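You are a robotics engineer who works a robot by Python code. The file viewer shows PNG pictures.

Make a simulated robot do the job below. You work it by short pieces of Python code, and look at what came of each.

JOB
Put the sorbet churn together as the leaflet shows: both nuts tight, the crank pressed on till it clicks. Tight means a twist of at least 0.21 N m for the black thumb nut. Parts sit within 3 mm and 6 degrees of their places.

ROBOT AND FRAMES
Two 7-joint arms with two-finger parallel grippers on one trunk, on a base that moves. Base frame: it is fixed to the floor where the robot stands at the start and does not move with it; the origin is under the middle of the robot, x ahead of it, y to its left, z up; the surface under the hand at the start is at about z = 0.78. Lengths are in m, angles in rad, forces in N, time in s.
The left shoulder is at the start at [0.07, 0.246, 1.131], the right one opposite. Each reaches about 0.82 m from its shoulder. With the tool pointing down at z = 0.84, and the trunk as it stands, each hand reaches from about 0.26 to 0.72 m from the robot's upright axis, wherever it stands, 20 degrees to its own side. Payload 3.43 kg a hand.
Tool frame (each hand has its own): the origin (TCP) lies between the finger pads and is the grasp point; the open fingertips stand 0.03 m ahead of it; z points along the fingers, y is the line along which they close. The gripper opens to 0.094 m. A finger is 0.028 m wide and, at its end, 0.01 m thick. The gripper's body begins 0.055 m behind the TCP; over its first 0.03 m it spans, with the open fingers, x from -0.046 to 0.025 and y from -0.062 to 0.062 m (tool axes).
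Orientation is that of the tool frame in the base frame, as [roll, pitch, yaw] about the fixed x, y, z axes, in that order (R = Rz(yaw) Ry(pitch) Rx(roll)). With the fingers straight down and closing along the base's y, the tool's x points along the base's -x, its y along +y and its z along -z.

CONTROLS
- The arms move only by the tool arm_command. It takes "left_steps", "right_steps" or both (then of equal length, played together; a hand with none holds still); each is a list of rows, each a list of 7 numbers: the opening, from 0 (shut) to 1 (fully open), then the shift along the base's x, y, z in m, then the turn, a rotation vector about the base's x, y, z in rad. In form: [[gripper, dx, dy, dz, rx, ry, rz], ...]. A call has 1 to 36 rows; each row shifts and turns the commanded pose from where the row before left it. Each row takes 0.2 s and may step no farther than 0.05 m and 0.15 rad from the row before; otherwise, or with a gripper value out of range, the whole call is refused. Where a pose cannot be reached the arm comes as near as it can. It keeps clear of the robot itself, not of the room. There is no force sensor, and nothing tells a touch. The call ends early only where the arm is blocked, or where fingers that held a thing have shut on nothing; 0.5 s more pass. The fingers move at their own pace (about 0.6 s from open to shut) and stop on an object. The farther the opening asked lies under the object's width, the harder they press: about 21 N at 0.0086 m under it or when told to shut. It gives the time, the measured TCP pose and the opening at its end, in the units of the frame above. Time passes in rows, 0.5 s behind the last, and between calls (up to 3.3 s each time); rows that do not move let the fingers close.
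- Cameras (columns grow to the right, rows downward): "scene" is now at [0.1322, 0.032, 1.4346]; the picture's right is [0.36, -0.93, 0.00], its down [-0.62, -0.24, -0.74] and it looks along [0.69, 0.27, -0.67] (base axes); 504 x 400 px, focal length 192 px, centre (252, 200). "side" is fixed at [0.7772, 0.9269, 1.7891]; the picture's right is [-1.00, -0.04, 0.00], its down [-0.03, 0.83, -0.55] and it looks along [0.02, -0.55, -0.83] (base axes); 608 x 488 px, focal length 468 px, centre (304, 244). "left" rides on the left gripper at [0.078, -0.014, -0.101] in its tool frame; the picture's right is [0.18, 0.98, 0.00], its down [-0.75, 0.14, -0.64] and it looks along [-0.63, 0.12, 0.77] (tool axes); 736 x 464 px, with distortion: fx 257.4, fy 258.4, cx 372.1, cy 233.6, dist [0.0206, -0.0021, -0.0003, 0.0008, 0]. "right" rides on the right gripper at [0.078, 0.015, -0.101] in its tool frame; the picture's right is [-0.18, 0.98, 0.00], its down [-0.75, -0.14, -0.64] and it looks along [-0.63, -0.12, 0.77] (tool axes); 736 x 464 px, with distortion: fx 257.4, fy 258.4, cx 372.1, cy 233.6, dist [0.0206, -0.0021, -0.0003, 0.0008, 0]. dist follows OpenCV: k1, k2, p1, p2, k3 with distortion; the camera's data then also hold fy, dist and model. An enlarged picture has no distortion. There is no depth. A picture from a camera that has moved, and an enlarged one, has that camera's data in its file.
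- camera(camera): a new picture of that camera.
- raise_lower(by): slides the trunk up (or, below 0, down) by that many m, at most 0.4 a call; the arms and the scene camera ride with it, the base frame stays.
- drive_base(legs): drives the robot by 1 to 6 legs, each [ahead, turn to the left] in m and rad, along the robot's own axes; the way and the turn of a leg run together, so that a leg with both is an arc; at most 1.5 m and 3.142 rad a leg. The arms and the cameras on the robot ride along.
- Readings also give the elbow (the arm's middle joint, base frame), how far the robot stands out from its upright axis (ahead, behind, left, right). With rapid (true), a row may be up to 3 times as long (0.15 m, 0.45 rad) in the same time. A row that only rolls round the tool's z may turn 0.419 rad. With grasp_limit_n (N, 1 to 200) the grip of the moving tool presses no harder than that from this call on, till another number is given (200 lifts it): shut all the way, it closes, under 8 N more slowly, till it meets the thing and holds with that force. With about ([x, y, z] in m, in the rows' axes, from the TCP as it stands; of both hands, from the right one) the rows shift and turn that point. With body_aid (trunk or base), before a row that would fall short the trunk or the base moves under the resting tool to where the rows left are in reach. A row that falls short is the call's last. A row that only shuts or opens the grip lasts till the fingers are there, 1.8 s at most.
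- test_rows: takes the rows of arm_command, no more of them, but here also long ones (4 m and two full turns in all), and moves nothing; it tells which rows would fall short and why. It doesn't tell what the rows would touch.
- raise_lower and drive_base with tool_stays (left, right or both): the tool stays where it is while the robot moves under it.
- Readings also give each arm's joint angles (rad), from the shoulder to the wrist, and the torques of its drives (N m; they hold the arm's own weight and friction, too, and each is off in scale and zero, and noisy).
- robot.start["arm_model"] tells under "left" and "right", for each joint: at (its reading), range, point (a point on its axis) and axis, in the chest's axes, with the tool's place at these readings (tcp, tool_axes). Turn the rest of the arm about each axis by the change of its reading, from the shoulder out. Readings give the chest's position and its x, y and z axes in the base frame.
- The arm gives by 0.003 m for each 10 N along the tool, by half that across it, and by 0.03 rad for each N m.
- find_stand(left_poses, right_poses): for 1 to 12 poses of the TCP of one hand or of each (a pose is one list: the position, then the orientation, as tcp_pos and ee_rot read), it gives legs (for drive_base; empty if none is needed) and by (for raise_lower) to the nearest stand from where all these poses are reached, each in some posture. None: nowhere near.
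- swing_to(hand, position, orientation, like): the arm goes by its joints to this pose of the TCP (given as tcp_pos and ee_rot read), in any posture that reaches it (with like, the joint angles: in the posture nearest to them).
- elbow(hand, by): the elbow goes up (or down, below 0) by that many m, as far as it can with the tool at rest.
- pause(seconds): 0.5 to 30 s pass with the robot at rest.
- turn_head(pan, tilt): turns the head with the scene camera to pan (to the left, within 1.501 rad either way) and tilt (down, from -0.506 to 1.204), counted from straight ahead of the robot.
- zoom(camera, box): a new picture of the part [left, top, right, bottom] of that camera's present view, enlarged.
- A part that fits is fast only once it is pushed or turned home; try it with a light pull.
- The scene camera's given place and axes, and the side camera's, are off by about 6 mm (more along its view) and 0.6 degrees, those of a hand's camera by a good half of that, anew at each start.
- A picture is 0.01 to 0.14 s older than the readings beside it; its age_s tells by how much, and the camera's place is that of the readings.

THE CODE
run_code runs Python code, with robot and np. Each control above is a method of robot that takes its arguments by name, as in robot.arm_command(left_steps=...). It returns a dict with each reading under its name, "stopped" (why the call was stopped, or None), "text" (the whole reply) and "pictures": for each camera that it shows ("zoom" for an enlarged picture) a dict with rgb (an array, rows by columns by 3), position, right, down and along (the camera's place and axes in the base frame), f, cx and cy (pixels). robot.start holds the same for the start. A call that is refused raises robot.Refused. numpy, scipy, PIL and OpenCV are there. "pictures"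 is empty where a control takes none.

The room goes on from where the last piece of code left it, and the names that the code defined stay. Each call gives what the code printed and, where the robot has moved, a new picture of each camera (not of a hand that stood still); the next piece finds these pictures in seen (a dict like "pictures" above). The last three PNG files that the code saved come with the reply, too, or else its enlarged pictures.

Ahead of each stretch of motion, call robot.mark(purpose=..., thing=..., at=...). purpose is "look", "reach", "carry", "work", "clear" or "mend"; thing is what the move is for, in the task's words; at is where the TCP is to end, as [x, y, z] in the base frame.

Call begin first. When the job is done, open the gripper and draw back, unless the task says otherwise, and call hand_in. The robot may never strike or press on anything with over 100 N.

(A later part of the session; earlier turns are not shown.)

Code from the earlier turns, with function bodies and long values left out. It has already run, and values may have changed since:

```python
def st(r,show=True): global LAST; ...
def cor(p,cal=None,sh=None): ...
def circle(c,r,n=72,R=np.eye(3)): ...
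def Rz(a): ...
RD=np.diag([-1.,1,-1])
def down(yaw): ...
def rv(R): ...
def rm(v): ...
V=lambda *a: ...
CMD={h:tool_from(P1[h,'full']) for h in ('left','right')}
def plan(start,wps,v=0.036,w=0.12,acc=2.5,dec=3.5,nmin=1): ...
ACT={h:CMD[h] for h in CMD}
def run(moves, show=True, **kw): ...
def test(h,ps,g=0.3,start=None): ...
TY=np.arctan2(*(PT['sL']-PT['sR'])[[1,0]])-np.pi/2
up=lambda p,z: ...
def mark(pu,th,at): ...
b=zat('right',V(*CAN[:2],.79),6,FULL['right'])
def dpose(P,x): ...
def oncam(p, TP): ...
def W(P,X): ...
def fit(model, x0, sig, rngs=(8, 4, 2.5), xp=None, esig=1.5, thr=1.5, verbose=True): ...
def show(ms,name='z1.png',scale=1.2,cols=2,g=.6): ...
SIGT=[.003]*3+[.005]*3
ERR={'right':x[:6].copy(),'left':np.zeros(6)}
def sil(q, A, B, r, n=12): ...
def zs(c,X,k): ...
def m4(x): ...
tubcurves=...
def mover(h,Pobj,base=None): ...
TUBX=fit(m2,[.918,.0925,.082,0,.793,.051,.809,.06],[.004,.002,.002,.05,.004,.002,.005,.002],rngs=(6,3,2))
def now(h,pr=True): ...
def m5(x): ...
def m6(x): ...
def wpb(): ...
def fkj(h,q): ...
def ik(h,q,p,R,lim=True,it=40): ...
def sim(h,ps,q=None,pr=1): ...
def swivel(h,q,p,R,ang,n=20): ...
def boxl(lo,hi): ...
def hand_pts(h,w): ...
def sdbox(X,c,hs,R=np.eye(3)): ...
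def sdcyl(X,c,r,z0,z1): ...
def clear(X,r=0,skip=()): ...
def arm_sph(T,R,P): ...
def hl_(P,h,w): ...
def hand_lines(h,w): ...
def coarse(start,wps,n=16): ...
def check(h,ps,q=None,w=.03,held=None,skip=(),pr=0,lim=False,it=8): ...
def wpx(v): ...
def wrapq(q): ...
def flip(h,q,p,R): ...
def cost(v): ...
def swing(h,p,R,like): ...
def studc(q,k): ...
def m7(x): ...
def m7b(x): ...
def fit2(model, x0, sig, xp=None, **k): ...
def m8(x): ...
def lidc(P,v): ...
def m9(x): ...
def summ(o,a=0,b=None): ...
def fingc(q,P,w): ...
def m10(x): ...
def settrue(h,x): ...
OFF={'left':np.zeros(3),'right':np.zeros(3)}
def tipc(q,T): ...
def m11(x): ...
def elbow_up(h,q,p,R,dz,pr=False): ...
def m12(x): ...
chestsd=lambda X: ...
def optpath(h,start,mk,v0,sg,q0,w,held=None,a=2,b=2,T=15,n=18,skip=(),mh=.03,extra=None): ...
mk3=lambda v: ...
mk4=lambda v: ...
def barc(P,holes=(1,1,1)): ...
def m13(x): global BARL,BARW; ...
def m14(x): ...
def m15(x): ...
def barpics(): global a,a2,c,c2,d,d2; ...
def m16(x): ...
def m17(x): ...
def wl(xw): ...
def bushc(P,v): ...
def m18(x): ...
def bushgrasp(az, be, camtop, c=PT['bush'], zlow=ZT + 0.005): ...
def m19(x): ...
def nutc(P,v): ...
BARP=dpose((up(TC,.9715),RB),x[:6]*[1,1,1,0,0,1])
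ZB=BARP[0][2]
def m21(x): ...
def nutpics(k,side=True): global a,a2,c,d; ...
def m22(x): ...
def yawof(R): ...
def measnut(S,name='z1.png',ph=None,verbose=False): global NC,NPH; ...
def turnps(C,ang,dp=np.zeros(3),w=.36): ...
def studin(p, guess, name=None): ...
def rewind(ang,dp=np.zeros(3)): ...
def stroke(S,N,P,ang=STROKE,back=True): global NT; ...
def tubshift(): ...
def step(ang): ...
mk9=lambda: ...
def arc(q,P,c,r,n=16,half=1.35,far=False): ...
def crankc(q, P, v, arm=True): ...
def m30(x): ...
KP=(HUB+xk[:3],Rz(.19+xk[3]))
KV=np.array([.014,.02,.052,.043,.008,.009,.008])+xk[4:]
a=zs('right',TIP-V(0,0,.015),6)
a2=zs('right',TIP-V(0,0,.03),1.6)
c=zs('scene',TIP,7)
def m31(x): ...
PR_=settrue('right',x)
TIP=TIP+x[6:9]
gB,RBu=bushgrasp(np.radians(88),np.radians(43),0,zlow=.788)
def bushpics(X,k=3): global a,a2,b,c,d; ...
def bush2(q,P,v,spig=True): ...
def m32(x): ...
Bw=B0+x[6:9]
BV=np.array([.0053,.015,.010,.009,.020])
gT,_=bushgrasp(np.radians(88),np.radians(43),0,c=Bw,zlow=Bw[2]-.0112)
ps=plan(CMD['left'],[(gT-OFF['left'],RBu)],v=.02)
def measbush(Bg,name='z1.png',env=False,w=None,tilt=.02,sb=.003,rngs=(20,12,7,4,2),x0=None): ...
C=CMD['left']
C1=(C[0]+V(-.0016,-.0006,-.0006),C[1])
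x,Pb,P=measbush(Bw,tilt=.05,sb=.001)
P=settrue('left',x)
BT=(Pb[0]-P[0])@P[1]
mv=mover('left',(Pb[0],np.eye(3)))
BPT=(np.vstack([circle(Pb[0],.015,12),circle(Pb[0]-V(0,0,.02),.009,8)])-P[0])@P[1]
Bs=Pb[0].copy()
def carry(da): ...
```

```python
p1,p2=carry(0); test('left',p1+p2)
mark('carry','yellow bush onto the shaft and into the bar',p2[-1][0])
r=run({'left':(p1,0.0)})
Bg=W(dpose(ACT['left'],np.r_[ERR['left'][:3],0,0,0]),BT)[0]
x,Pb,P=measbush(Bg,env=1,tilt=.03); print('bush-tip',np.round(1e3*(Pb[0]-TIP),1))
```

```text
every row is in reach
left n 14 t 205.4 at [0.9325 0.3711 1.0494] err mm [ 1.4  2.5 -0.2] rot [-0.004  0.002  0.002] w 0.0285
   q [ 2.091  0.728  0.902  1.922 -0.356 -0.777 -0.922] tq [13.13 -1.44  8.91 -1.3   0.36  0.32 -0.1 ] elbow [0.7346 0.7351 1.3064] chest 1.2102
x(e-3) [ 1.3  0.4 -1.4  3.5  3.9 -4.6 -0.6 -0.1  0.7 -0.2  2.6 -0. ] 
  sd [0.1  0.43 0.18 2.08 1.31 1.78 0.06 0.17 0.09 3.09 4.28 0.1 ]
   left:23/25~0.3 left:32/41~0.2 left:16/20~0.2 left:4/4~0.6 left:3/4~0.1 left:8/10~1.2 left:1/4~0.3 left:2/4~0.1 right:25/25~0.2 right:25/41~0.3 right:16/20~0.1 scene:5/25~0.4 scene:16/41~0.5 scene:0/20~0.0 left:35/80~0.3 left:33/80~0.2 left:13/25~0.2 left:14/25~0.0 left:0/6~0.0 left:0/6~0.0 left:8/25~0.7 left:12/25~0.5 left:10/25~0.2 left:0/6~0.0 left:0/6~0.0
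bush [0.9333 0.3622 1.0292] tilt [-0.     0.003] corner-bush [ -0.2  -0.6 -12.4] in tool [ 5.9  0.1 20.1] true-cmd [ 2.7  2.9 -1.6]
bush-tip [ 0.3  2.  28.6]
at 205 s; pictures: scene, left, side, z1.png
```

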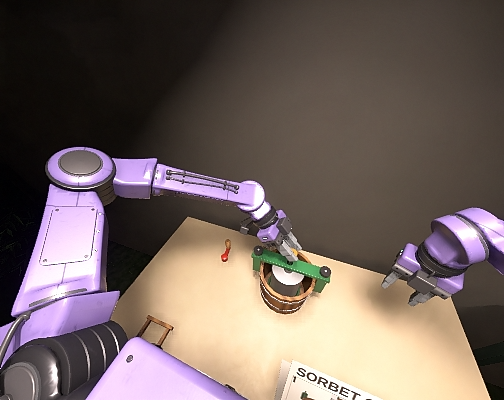

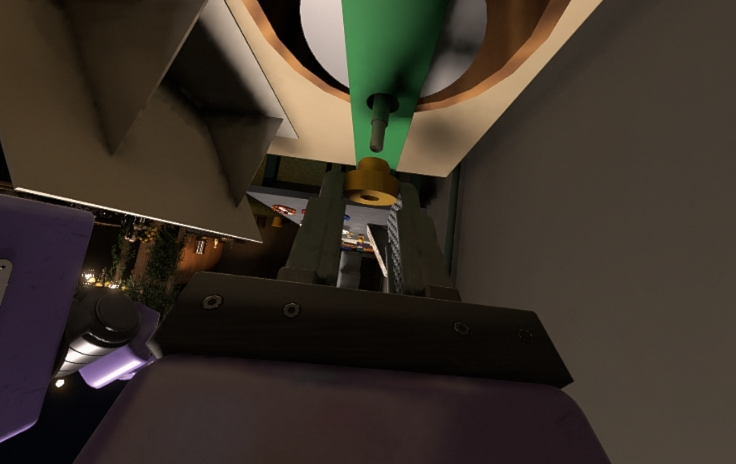

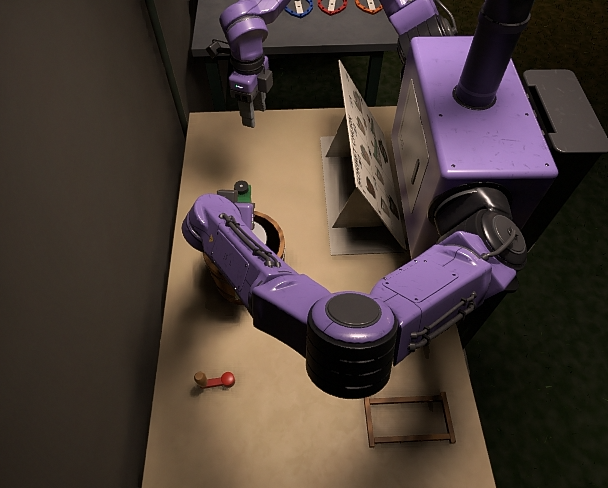

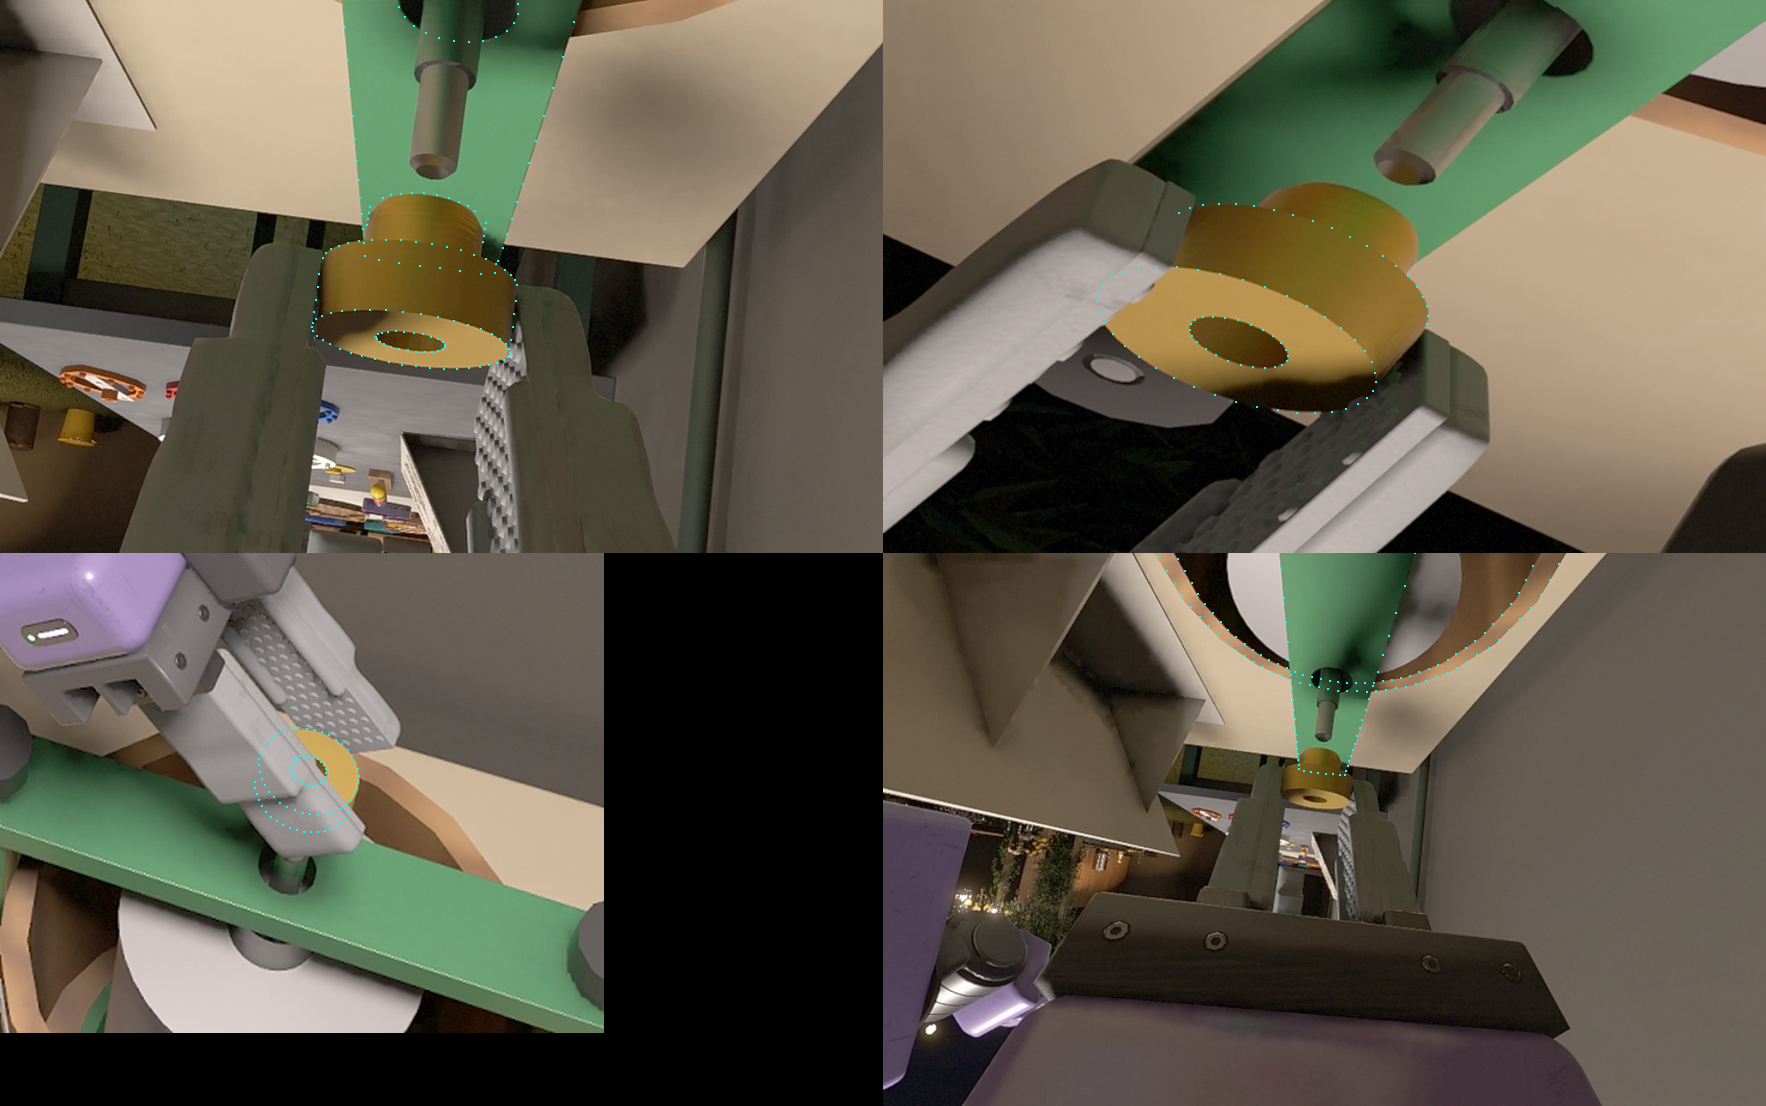

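```python
P=settrue('left',x); BT=(Pb[0]-P[0])@P[1]; mv=mover('left',(Pb[0],np.eye(3))); tqa=np.array(LAST['left_joint torques'])
r=run({'left':([mv(up(TIP,z)) for z in (1.026,1.022,1.017,1.011,1.0075)],0.0)})
def measbush2(name='z1.png',T0=None):
    Bg=W(dpose(ACT['left'],np.r_[ERR['left'][:3],0,0,0]),BT)[0]; bushpics(Bg-V(0,0,.012)); T0=TIP if T0 is None else T0
    def m(x):
        P=dpose(ACT['left'],x); TP={'left':P,'right':dpose(PR_,np.r_[x[14:17],0,0,0])}; Pb=dpose((Bg,np.eye(3)),x[6:12]); T=T0+np.r_[x[12:14],0]
        qa,qb,q2,qc=oncam(a,TP),oncam(b,TP),oncam(a2,TP),cor(c); hole=1 if Bg[2]>.997 else 0
        o=bush2(qa,Pb,BV,Bg[2]>.992)+bush2(qb,Pb,BV,Bg[2]>.992)+bush2(qc,Pb,BV,False)[:2]+[(q2,t) for t in tubcurves(TUBX)[:2]+barc(BARP,(0,0,0))]+[(q,t) for q in (qa,qb) for t in barc(BARP,(0,hole,0))]
        for q in (qa,qb,qc):
            if Bg[2]>1.002: o+=sil(q,up(T,.971),up(T,.977),.005,5)
            if Bg[2]<.999: o+=[(q,circle(T,.0028,16))]
        return o
    x=fit(m,np.r_[ERR['left'][:3],np.zeros(14)],SIGT+[.003]*3+[.03,.03,1e-4]+[.001]*2+[.0003]*3,rngs=(16,10,6,3,2),xp=np.zeros(17),verbose=False); show(m(x),name,scale=1.2)
    P=dpose(ACT['left'],x); Pb=dpose((Bg,np.eye(3)),x[6:12]); cn=W(P,[.014,0,.0296])[0]; T=T0+np.r_[x[12:14],0]
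    print('bush',np.round(Pb[0],4),'tilt',np.round(x[9:11],3),'shaft',np.round(T,4),'bush-shaft',np.round(1e3*(Pb[0]-T),1),'corner-bush',np.round(1e3*(cn-Pb[0]),1),'in tool',np.round(1e3*(Pb[0]-P[0])@P[1],1),'true-cmd',np.round(1e3*(P[0]-CMD['left'][0]),1),'rcam',np.round(x[14:]*1e3,1))
    return x,Pb,P,T
x,Pb,P,T=measbush2()
```

```text
left n 5 t 206.7 at [0.9313 0.3649 1.0279] err mm [ 0.5 -1.7  0. ] rot [-0.003  0.002  0.002] w 0.0285
   q [ 2.049  0.709  0.892  1.92  -0.382 -0.726 -0.951] tq [13.16 -1.34  8.93 -1.17  0.37  0.31 -0.09] elbow [0.7428 0.7359 1.3028] chest 1.2102
bush [0.9312 0.3575 1.0083] tilt [0.    0.002] shaft [0.9317 0.3597 1.0006] bush-shaft [-0.6 -2.2  7.8] corner-bush [ -0.1  -0.2 -12.3] in tool [ 5.7  0.1 20.5] true-cmd [ 0.8  0.6 -0.7] rcam [-0.1 -0.3 -0.4]
at 207 s; pictures: scene, left, side, z1.png
```

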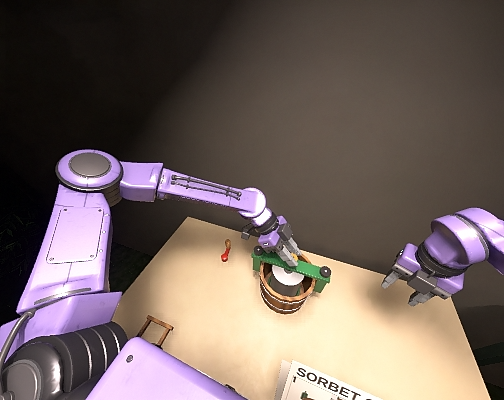

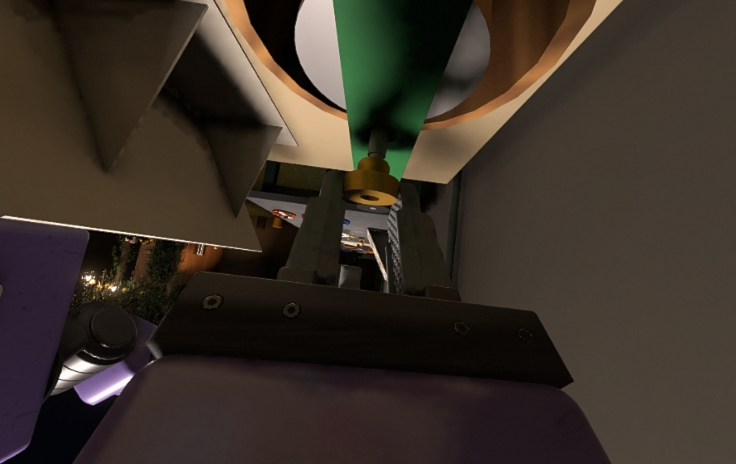

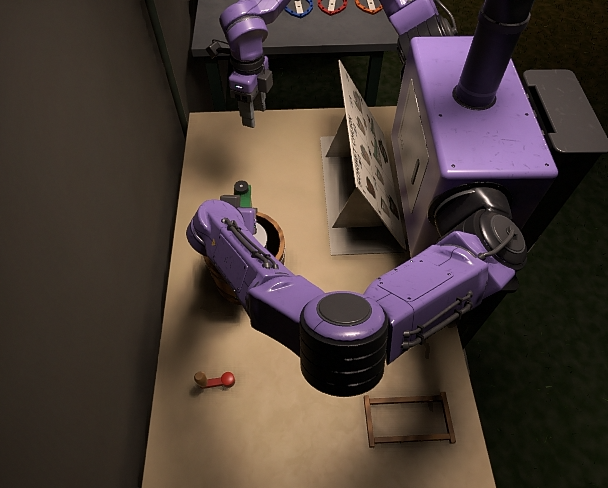

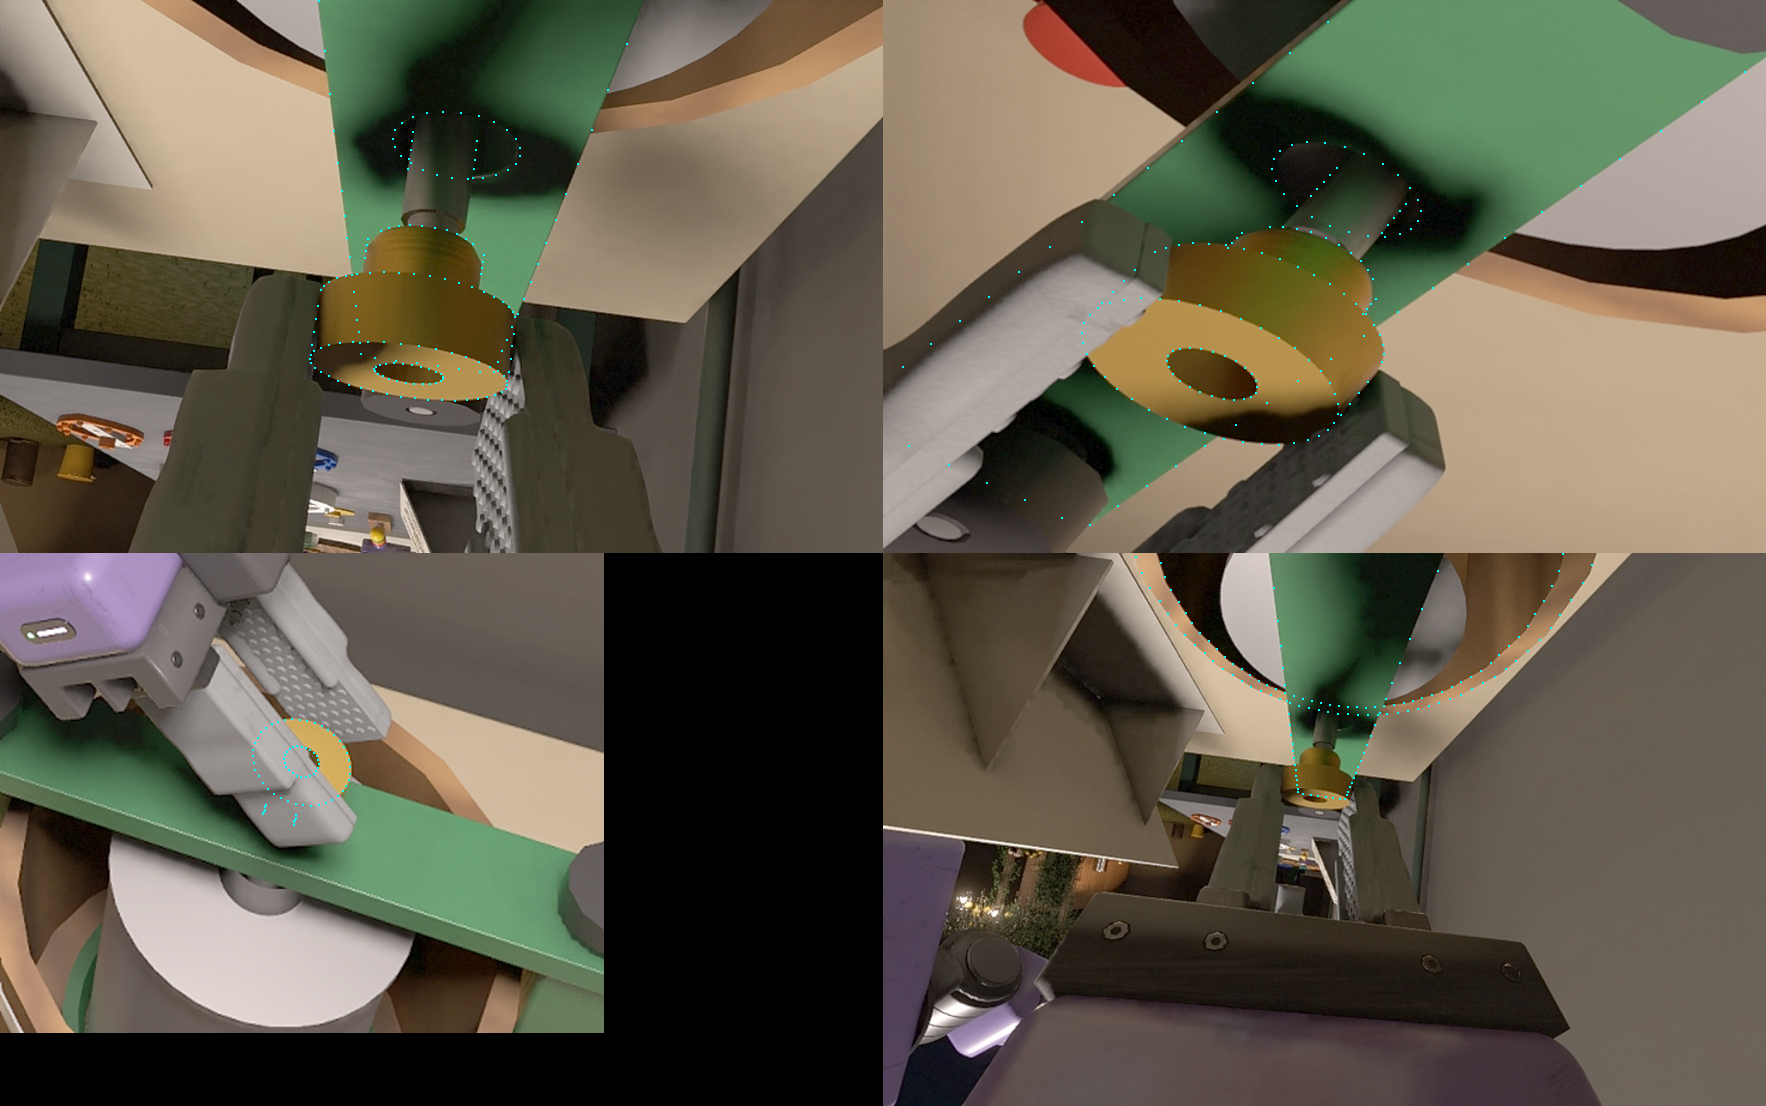

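```python
P=settrue('left',x); BT=(Pb[0]-P[0])@P[1]; mv=mover('left',(Pb[0],np.eye(3)))
HC=V(.9335,.3609,0); T1=V(.9322,.3592,0)
r=run({'left':([mv(up(T1,z)) for z in (1.0068,1.0048,1.003,1.0015)],0.0)})
x,Pb,P,T=measbush2(T0=up(T1,TIP[2]))
```

```text
left n 4 t 207.7 at [0.9342 0.3686 1.0203] err mm [ 2.4  0.3 -0.7] rot [-0.003  0.002  0.002] w 0.0285
   q [ 2.032  0.71   0.89   1.909 -0.384 -0.724 -0.967] tq [13.36 -1.18  9.23 -1.4   0.4   0.23 -0.1 ] elbow [0.7434 0.7343 1.2965] chest 1.2102
bush [0.9329 0.3599 1.0017] tilt [0.    0.001] shaft [0.9322 0.3592 1.0006] bush-shaft [0.7 0.7 1.1] corner-bush [ -0.1  -0.2 -12.4] in tool [ 5.7  0.1 20.4] true-cmd [ 1.5  1.3 -0.5] rcam [-0.3 -0.3 -0.4]
at 208 s; pictures: scene, left, side, z1.png
```

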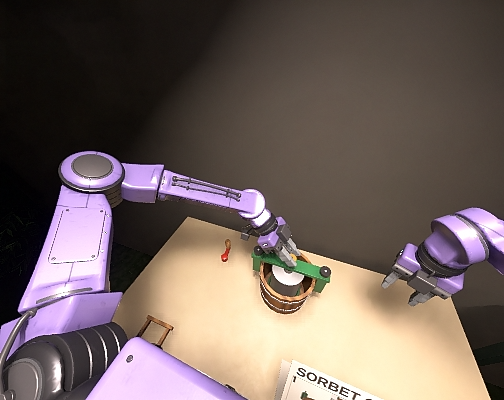

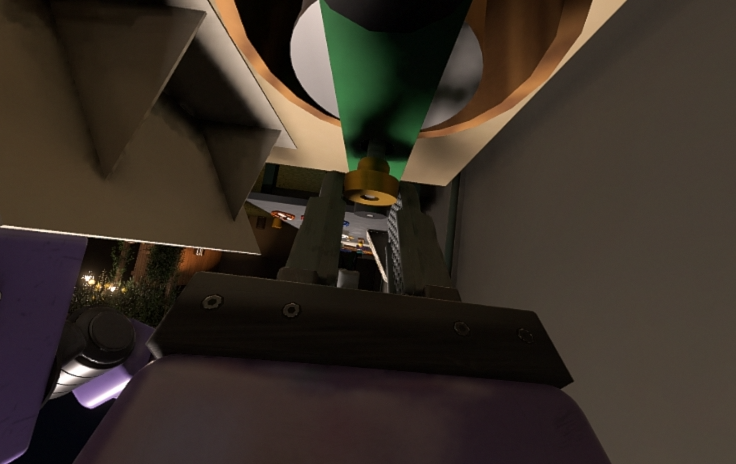

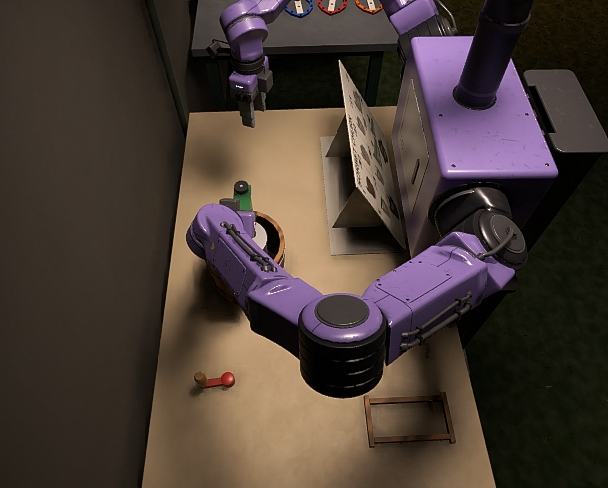

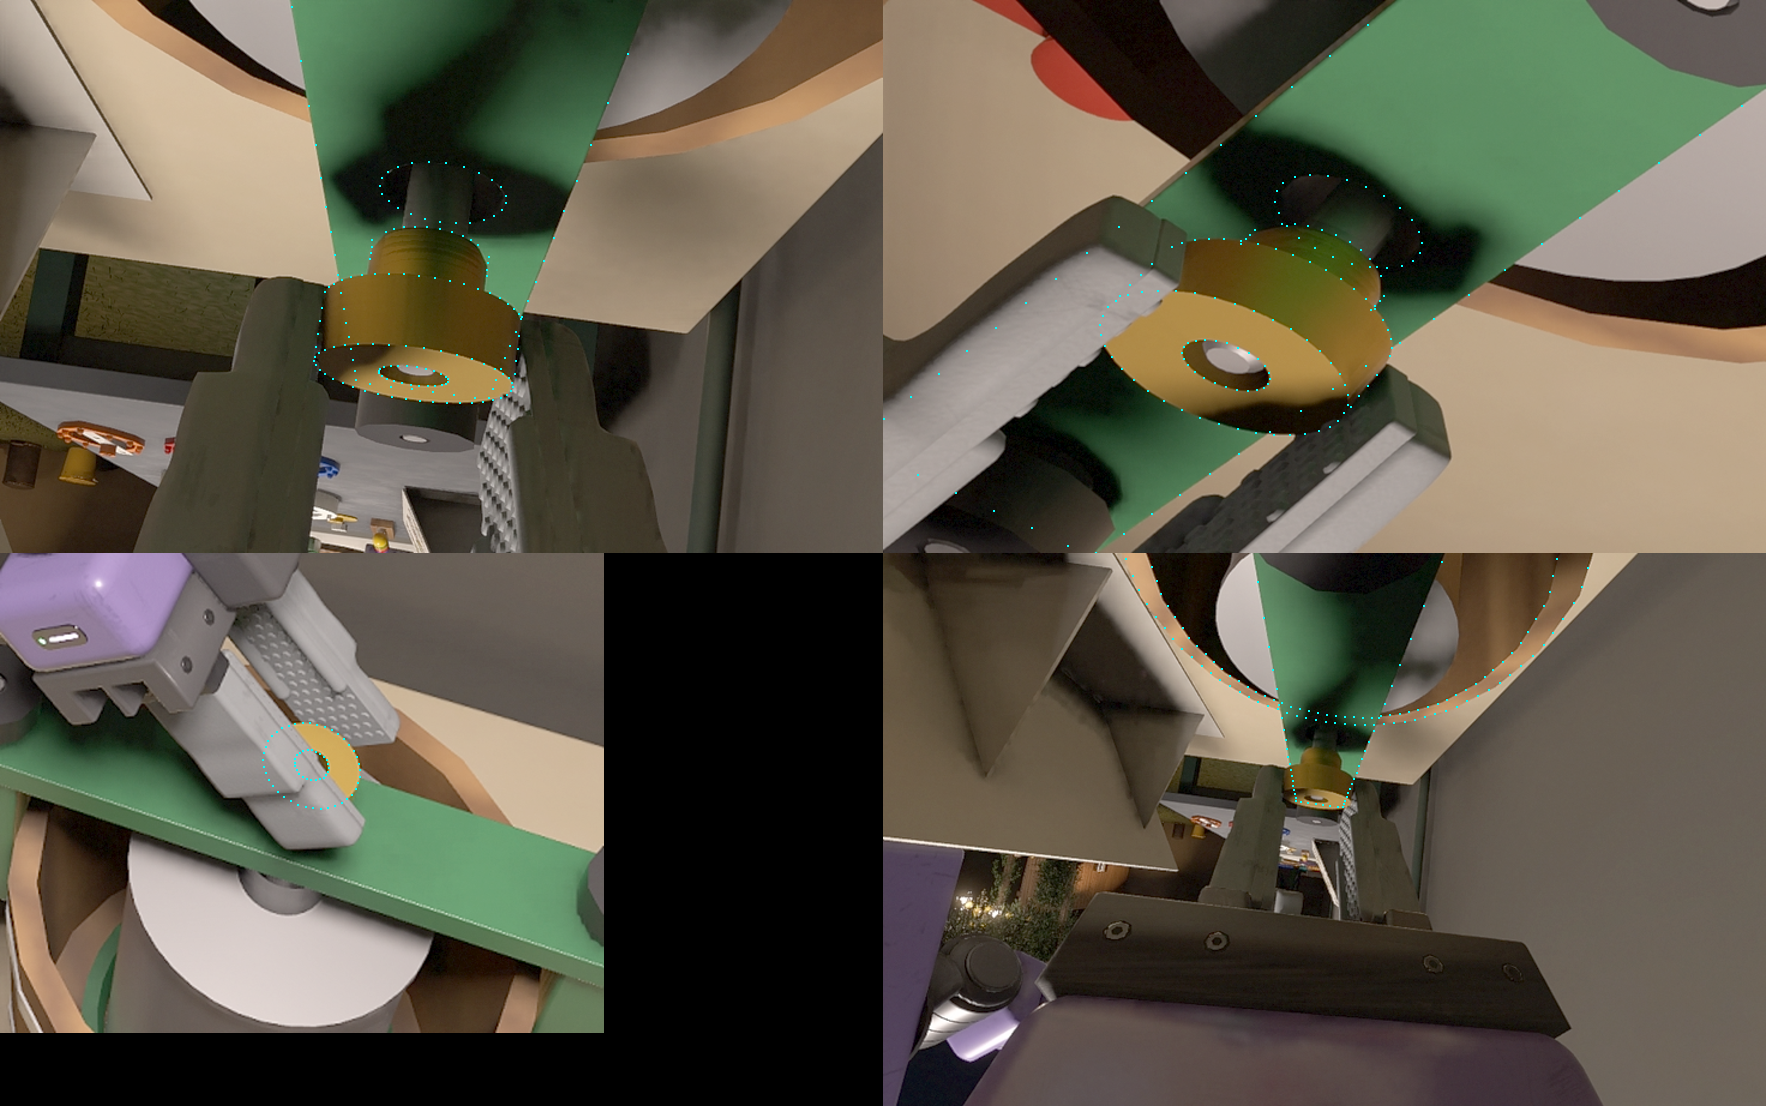

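```python
P=settrue('left',x); BT=(Pb[0]-P[0])@P[1]; mv=mover('left',(Pb[0],np.eye(3)))
r=run({'left':([mv(up(HC,z)) for z in (.999,.9955,.993,.991,.9895)],0.0)})
x,Pb,P,T=measbush2(T0=up(HC,TIP[2]))
```

```text
left n 5 t 209.1 at [0.9336 0.3694 1.0096] err mm [1.2 0.1 0.8] rot [-0.002  0.003  0.002] w 0.0285
   q [ 2.005  0.709  0.883  1.902 -0.396 -0.705 -0.99 ] tq [13.5  -1.27  9.34 -1.25  0.5   0.12 -0.1 ] elbow [0.7446 0.7348 1.2907] chest 1.2102
bush [0.9332 0.3613 0.9893] tilt [0.002 0.001] shaft [0.9331 0.3612 1.0006] bush-shaft [  0.1   0.1 -11.2] corner-bush [ -0.1  -0.7 -12.5] in tool [ 6.  0. 20.] true-cmd [ 1.3  1.3 -0.8] rcam [-0.3 -0.3 -0.5]
at 209 s; pictures: scene, left, side, z1.png
```

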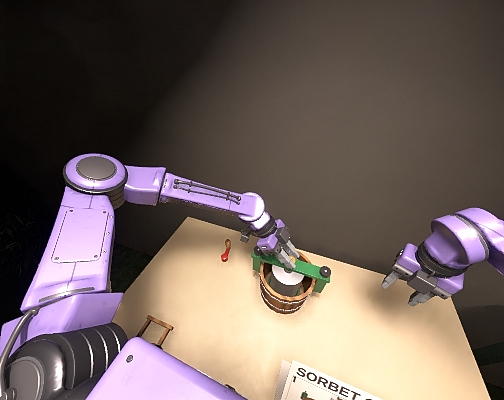

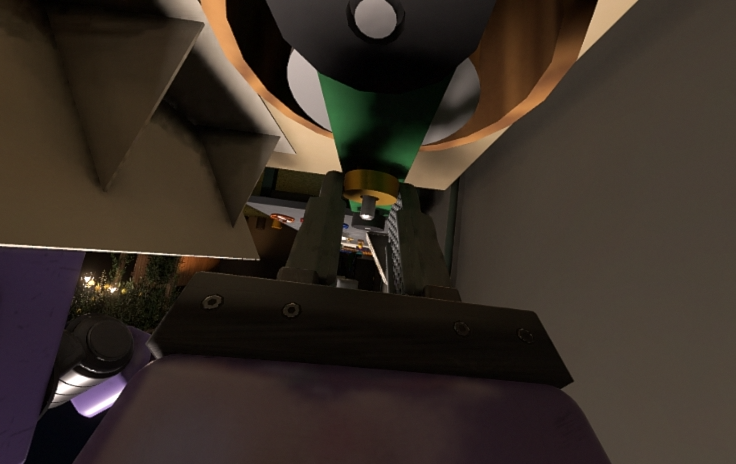

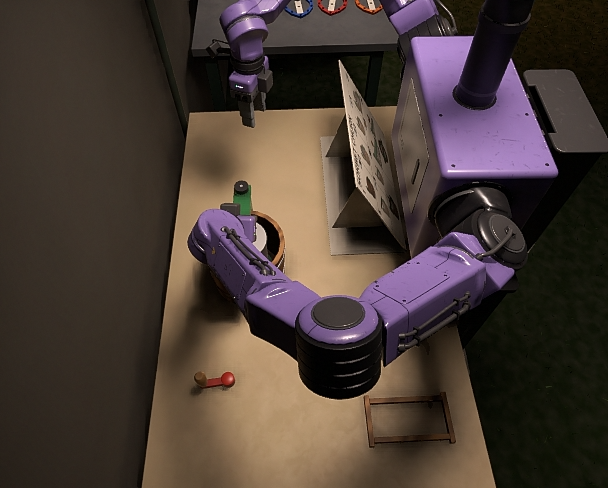

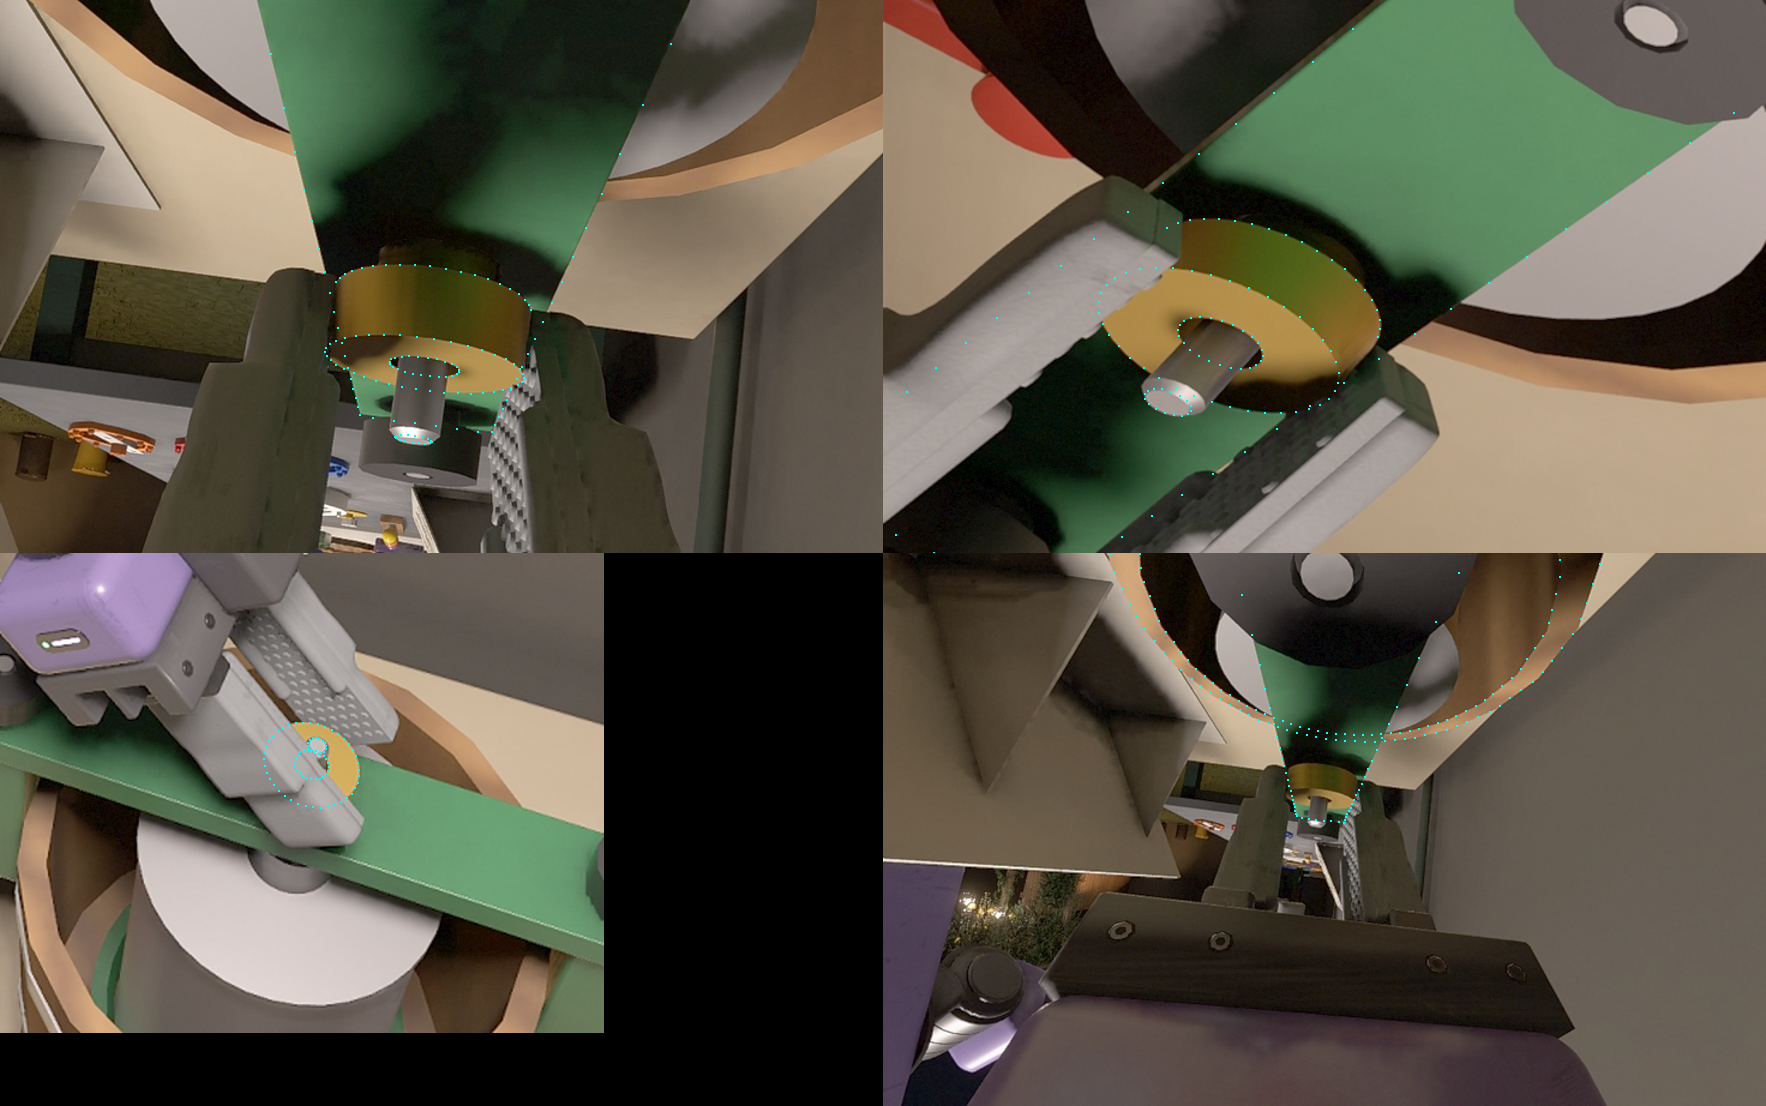

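```python
P=settrue('left',x); BT=(Pb[0]-P[0])@P[1]; mv=mover('left',(Pb[0],np.eye(3)))
ps=[mv(up(HC,z)) for z in (.9875,.9861,.9858,.9858,.9858)]
r=run({'left':(ps,[0,0,0,0,.47])})
BT=BT+V(0,0,-.003)@P[1]
x,Pb,P,T=measbush2(T0=up(HC,TIP[2])); print('flange bottom over bar mm',1e3*(Pb[0][2]-.010-ZB))
```

```text
left n 5 t 210.3 at [0.9333 0.3686 1.0066] err mm [ 0.6 -0.3  1.3] rot [-0.005  0.003  0.002] w 0.0448
   q [ 1.998  0.705  0.883  1.901 -0.401 -0.698 -0.995] tq [13.75 -0.88  8.87 -1.09  0.43  0.13 -0.05] elbow [0.7478 0.7339 1.2928] chest 1.2102
bush [0.9331 0.3608 0.9831] tilt [0.001 0.001] shaft [0.9328 0.3609 1.0006] bush-shaft [  0.3  -0.1 -17.5] corner-bush [-0.1 -0.3 -9.5] in tool [ 7.7  0.  22.4] true-cmd [ 0.9  1.6 -0.5] rcam [-0.4 -0.3 -0.3]
flange bottom over bar mm 0.1509623433514351
at 210 s; pictures: scene, left, side, z1.png
```

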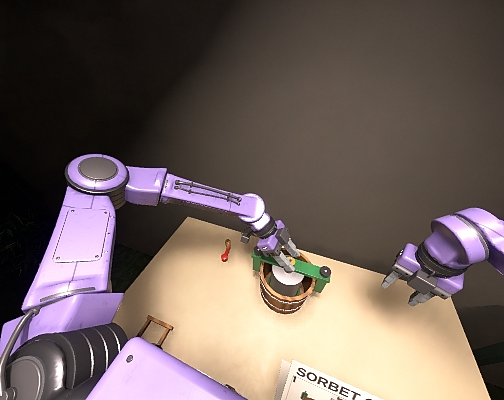

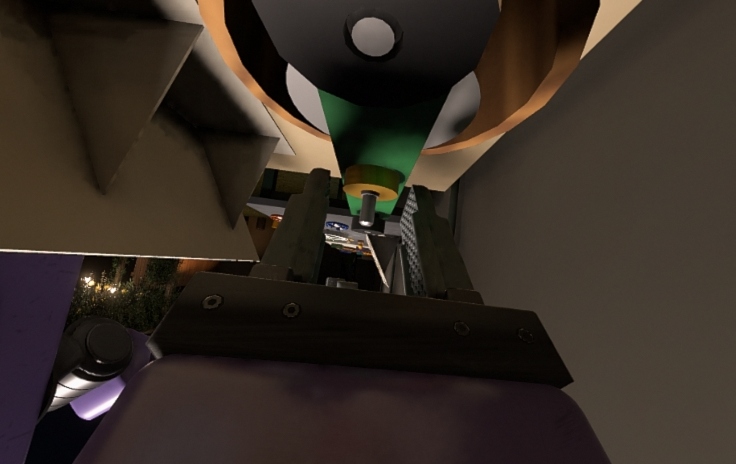

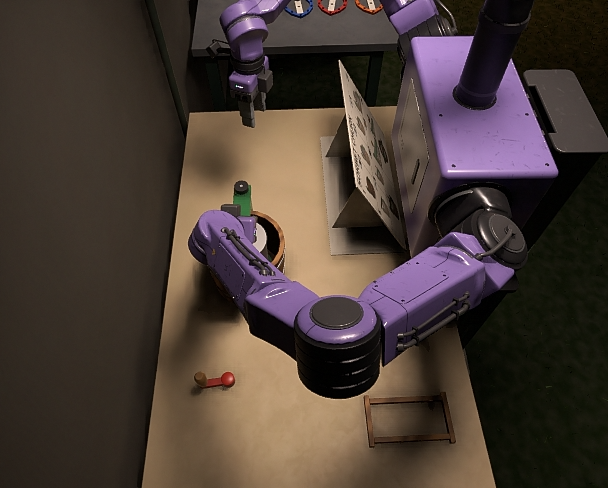

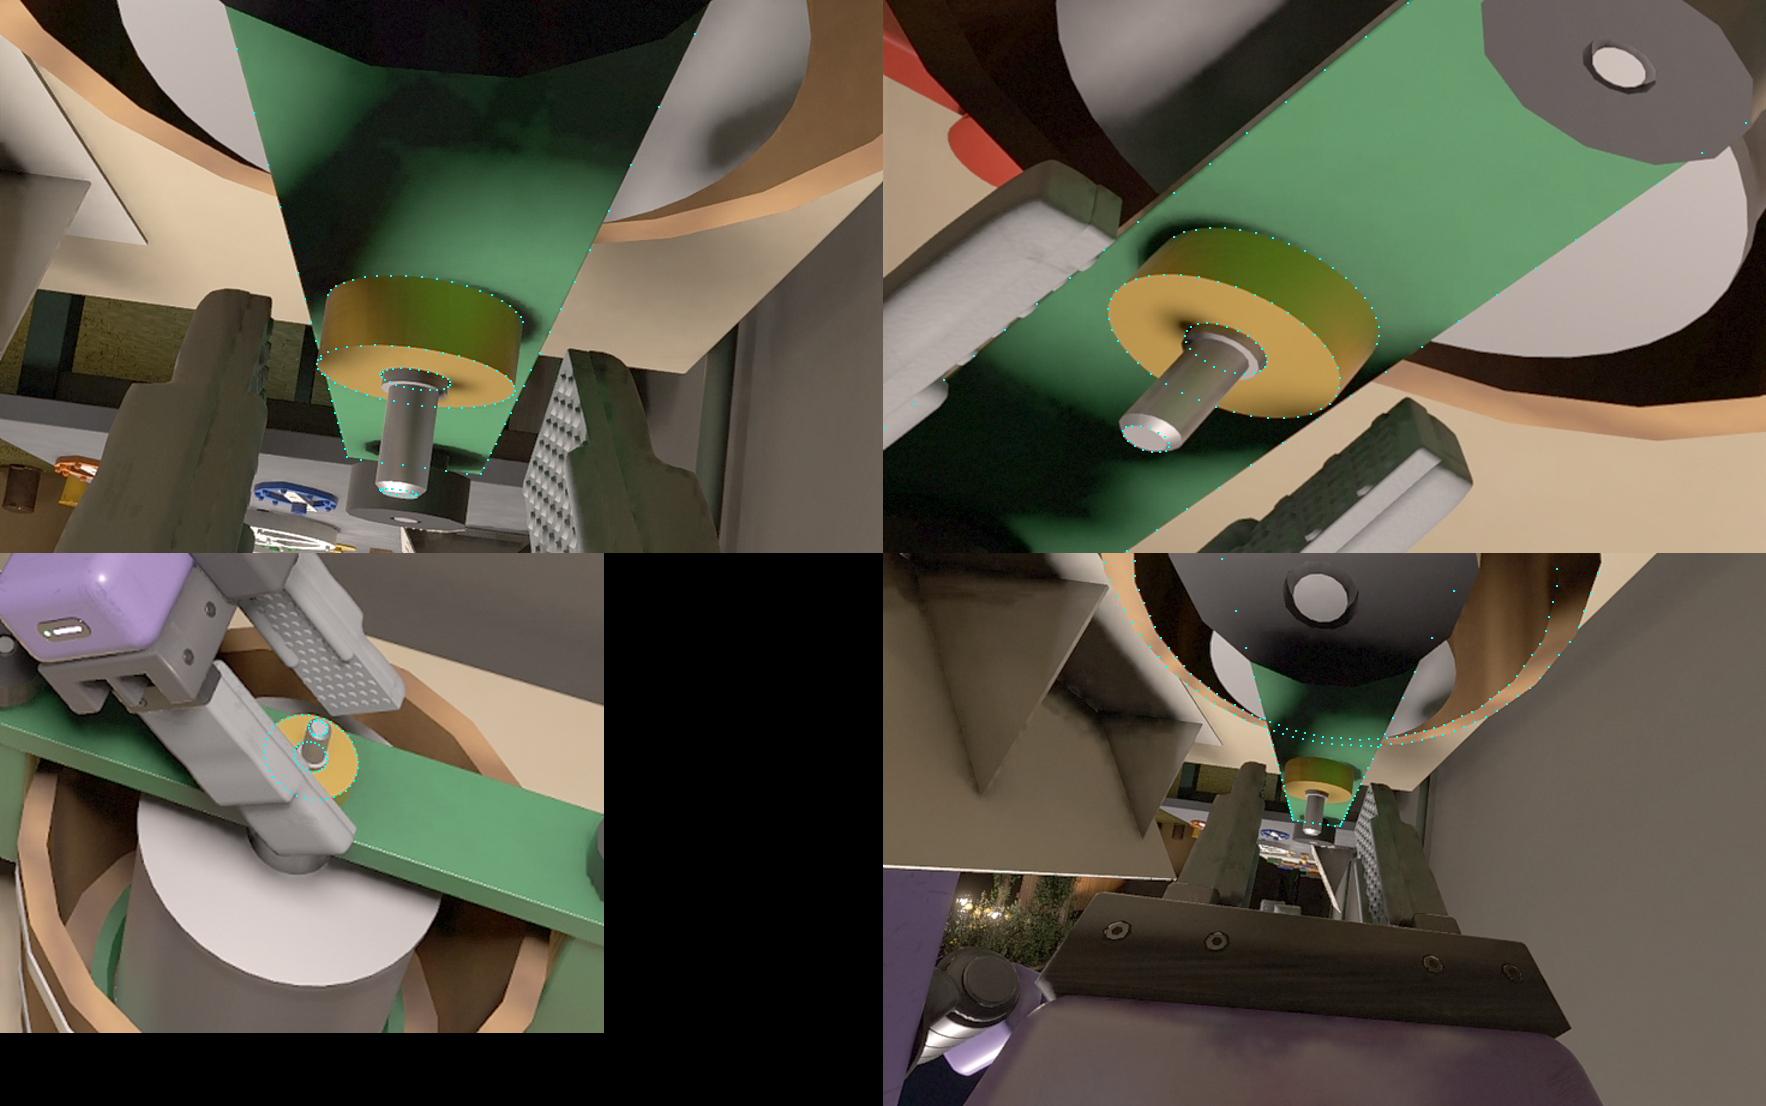

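```python
P=settrue('left',x); TIP=V(.9329,.3609,1.0006); BUSH1=Pb[0].copy()
KY=yawof(KP[1]@RD) if False else np.arctan2(KP[1][1,0],KP[1][0,0]); Rk=down(KY); print(KY,Rk[:,0],'knob in tool',(W(KP,[KV[2],0,KV[3]])[0]-KP[0])@Rk)
gK=KP[0]+V(0,0,.0126); C=CMD['left']
def slerp(Ra,Rb,u): return rm(rv(Rb@Ra.T)*u)@Ra
wp=[(C[0]+V(0,.005,.055),C[1]),(C[0]+V(0,.09,.085),slerp(C[1],Rk,.2)),(up(gK,1.07)+V(0,-.01,0),slerp(C[1],Rk,.6)),(up(gK,.92),Rk),(gK+V(0,0,.03),Rk)]
psK=plan(C,wp,w=.135)
o=check('left',psK,w=.044,pr=2,skip=('crank',)); summ(o); test('left',psK)
Rf=down(TY-np.pi/2); gF=up(TIP,.9845+.0215+.0126)
ps2=plan((gK,Rk),[(gK+V(0,0,.08),Rk),(up(gK,1.07),slerp(Rk,Rf,.45)),(gF+V(0,.02,.075),Rf),(gF+V(0,0,.026),Rf)],w=.135)+[(gF,Rf)]
KPT=(W(KP,np.vstack([circle([0,0,-.022],.014,12),circle([.052,0,-.022],.012,8),circle([.052,0,.043],.012,8)]))-gK)@Rk
o2=check('left',[(gK,Rk)]+ps2,q=o[-1]['q'],w=.03,held=KPT,pr=2,skip=('crank','table'))
```

```text
0.1970582286794991 [-0.9806 -0.1958  0.    ] knob in tool [-0.0519 -0.     -0.0432]
0 [0.933 0.37  1.016] [ 2.02  0.71  0.88  1.91 -0.39 -0.71 -0.98] elb [0.74 0.73 1.3 ] 0.000 lim 0.61 (0.0125, 'bar') (0.0763, 'nutL') 
2 [0.933 0.4   1.067] [ 2.21  0.78  0.82  1.96 -0.35 -0.81 -0.81] elb [0.71 0.75 1.33] 0.000 lim 0.55 (0.0456, 'shaft') (0.1296, 'nutL') 
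4 [0.934 0.457 1.083] [ 2.43  0.86  0.64  2.02 -0.38 -0.86 -0.56] elb [0.67 0.77 1.35] 0.000 lim 0.50 (0.0559, 'nutL') (0.1526, 'nutL') 
6 [0.939 0.512 1.083] [ 2.59  0.88  0.47  2.02 -0.41 -0.91 -0.35] elb [0.65 0.77 1.36] 0.000 lim 0.38 (0.0537, 'nutL') (0.1586, 'nutL') 
8 [0.945 0.563 1.074] [ 2.69  0.85  0.31  1.99 -0.43 -0.93 -0.16] elb [0.63 0.77 1.38] 0.000 lim 0.28 (0.0566, 'nutL') (0.1562, 'nutL') 
10 [0.949 0.6   1.052] [ 2.7   0.76  0.2   1.96 -0.45 -0.89  0.01] elb [0.64 0.75 1.39] 0.000 lim 0.27 (0.0789, 'nutL') (0.1388, 'nutL') 
12 [0.95  0.619 1.014] [ 2.62  0.62  0.13  1.93 -0.45 -0.8   0.2 ] elb [0.67 0.72 1.4 ] 0.000 lim 0.35 (0.0967, 'nutL') (0.1196, 'nutL') 
14 [0.951 0.624 0.96 ] [ 2.46  0.46  0.1   1.88 -0.43 -0.69  0.4 ] elb [0.71 0.69 1.4 ] 0.000 lim 0.51 (0.0959, 'nutL') (0.0976, 'nutL') 
16 [0.951 0.626 0.891] [ 2.24  0.34  0.08  1.77 -0.4  -0.59  0.54] elb [0.76 0.66 1.36] 0.000 lim 0.73 (0.0795, 'table') (0.0889, 'nutL') 
18 [0.951 0.627 0.849] [ 2.11  0.31  0.09  1.7  -0.41 -0.53  0.56] elb [0.78 0.65 1.33] 0.000 lim 0.71 (0.0382, 'table') (0.0877, 'nutL') 
19 [0.951 0.627 0.843] [ 2.09  0.3   0.09  1.69 -0.41 -0.52  0.55] elb [0.78 0.65 1.32] 0.000 lim 0.71 (0.0323, 'table') (0.0876, 'nutL') 
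lim 0.26 hand (0.0125, 'bar') arm (0.0763, 'nutL') held (1, '') q6 0.52 e 0.0000 qend [ 2.09  0.3   0.09  1.69 -0.41 -0.52  0.55]
every row is in reach
0 [0.951 0.627 0.813] [ 1.99  0.3   0.1   1.63 -0.43 -0.48  0.54] elb [0.79 0.65 1.3 ] 0.000 lim 0.70 (0.0913, 'nutL') (0.0858, 'bar') (0.142, 'wall')
2 [0.951 0.627 0.85 ] [ 2.11  0.31  0.09  1.7  -0.42 -0.53  0.54] elb [0.78 0.65 1.33] 0.000 lim 0.71 (0.0891, 'bar') (0.0876, 'nutL') (0.1418, 'wall')
4 [0.951 0.627 0.922] [ 2.32  0.36  0.1   1.8  -0.42 -0.69  0.47] elb [0.75 0.66 1.38] 0.000 lim 0.65 (0.0913, 'bar') (0.0876, 'nutL') (0.1339, 'nutL')
6 [0.951 0.626 0.99 ] [ 2.5   0.44  0.14  1.85 -0.42 -0.89  0.31] elb [0.71 0.68 1.41] 0.000 lim 0.47 (0.096, 'nutL') (0.1073, 'nutL') (0.1288, 'bar')
8 [0.949 0.608 1.039] [ 2.6   0.49  0.22  1.87 -0.41 -1.05  0.16] elb [0.68 0.69 1.42] 0.000 lim 0.37 (0.0954, 'nutL') (0.1321, 'nutL') (0.1053, 'bar')
10 [0.946 0.566 1.068] [ 2.62  0.48  0.34  1.89 -0.4  -1.15  0.04] elb [0.68 0.68 1.43] 0.000 lim 0.34 (0.0585, 'nutL') (0.1546, 'wall') (0.0596, 'nutL')
12 [0.942 0.504 1.082] [ 2.59  0.42  0.5   1.89 -0.38 -1.2  -0.06] elb [0.69 0.66 1.43] 0.000 lim 0.38 (0.0603, 'nutL') (0.1639, 'wall') (0.0557, 'nutL')
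14 [0.937 0.432 1.083] [ 2.51  0.31  0.66  1.85 -0.38 -1.22 -0.16] elb [0.71 0.63 1.42] 0.000 lim 0.46 (0.0613, 'nutL') (0.1745, 'wall') (0.0475, 'shaft')
16 [0.933 0.374 1.063] [ 2.41  0.19  0.76  1.78 -0.4  -1.19 -0.22] elb [0.74 0.6  1.41] 0.000 lim 0.56 (0.0319, 'shaft') (0.1458, 'shaft') (0.0261, 'shaft')
18 [0.933 0.361 1.045] [ 2.37  0.15  0.77  1.77 -0.43 -1.15 -0.22] elb [0.75 0.59 1.4 ] 0.000 lim 0.55 (0.0161, 'shaft') (0.1276, 'shaft') (0.0116, 'shaft')
19 [0.933 0.361 1.019] [ 2.32  0.13  0.74  1.77 -0.48 -1.08 -0.23] elb [0.76 0.58 1.39] 0.000 lim 0.53 (0.0101, 'shaft') (0.1016, 'shaft') (0.0083, 'shaft')
at 210 s; pictures: scene, side
```

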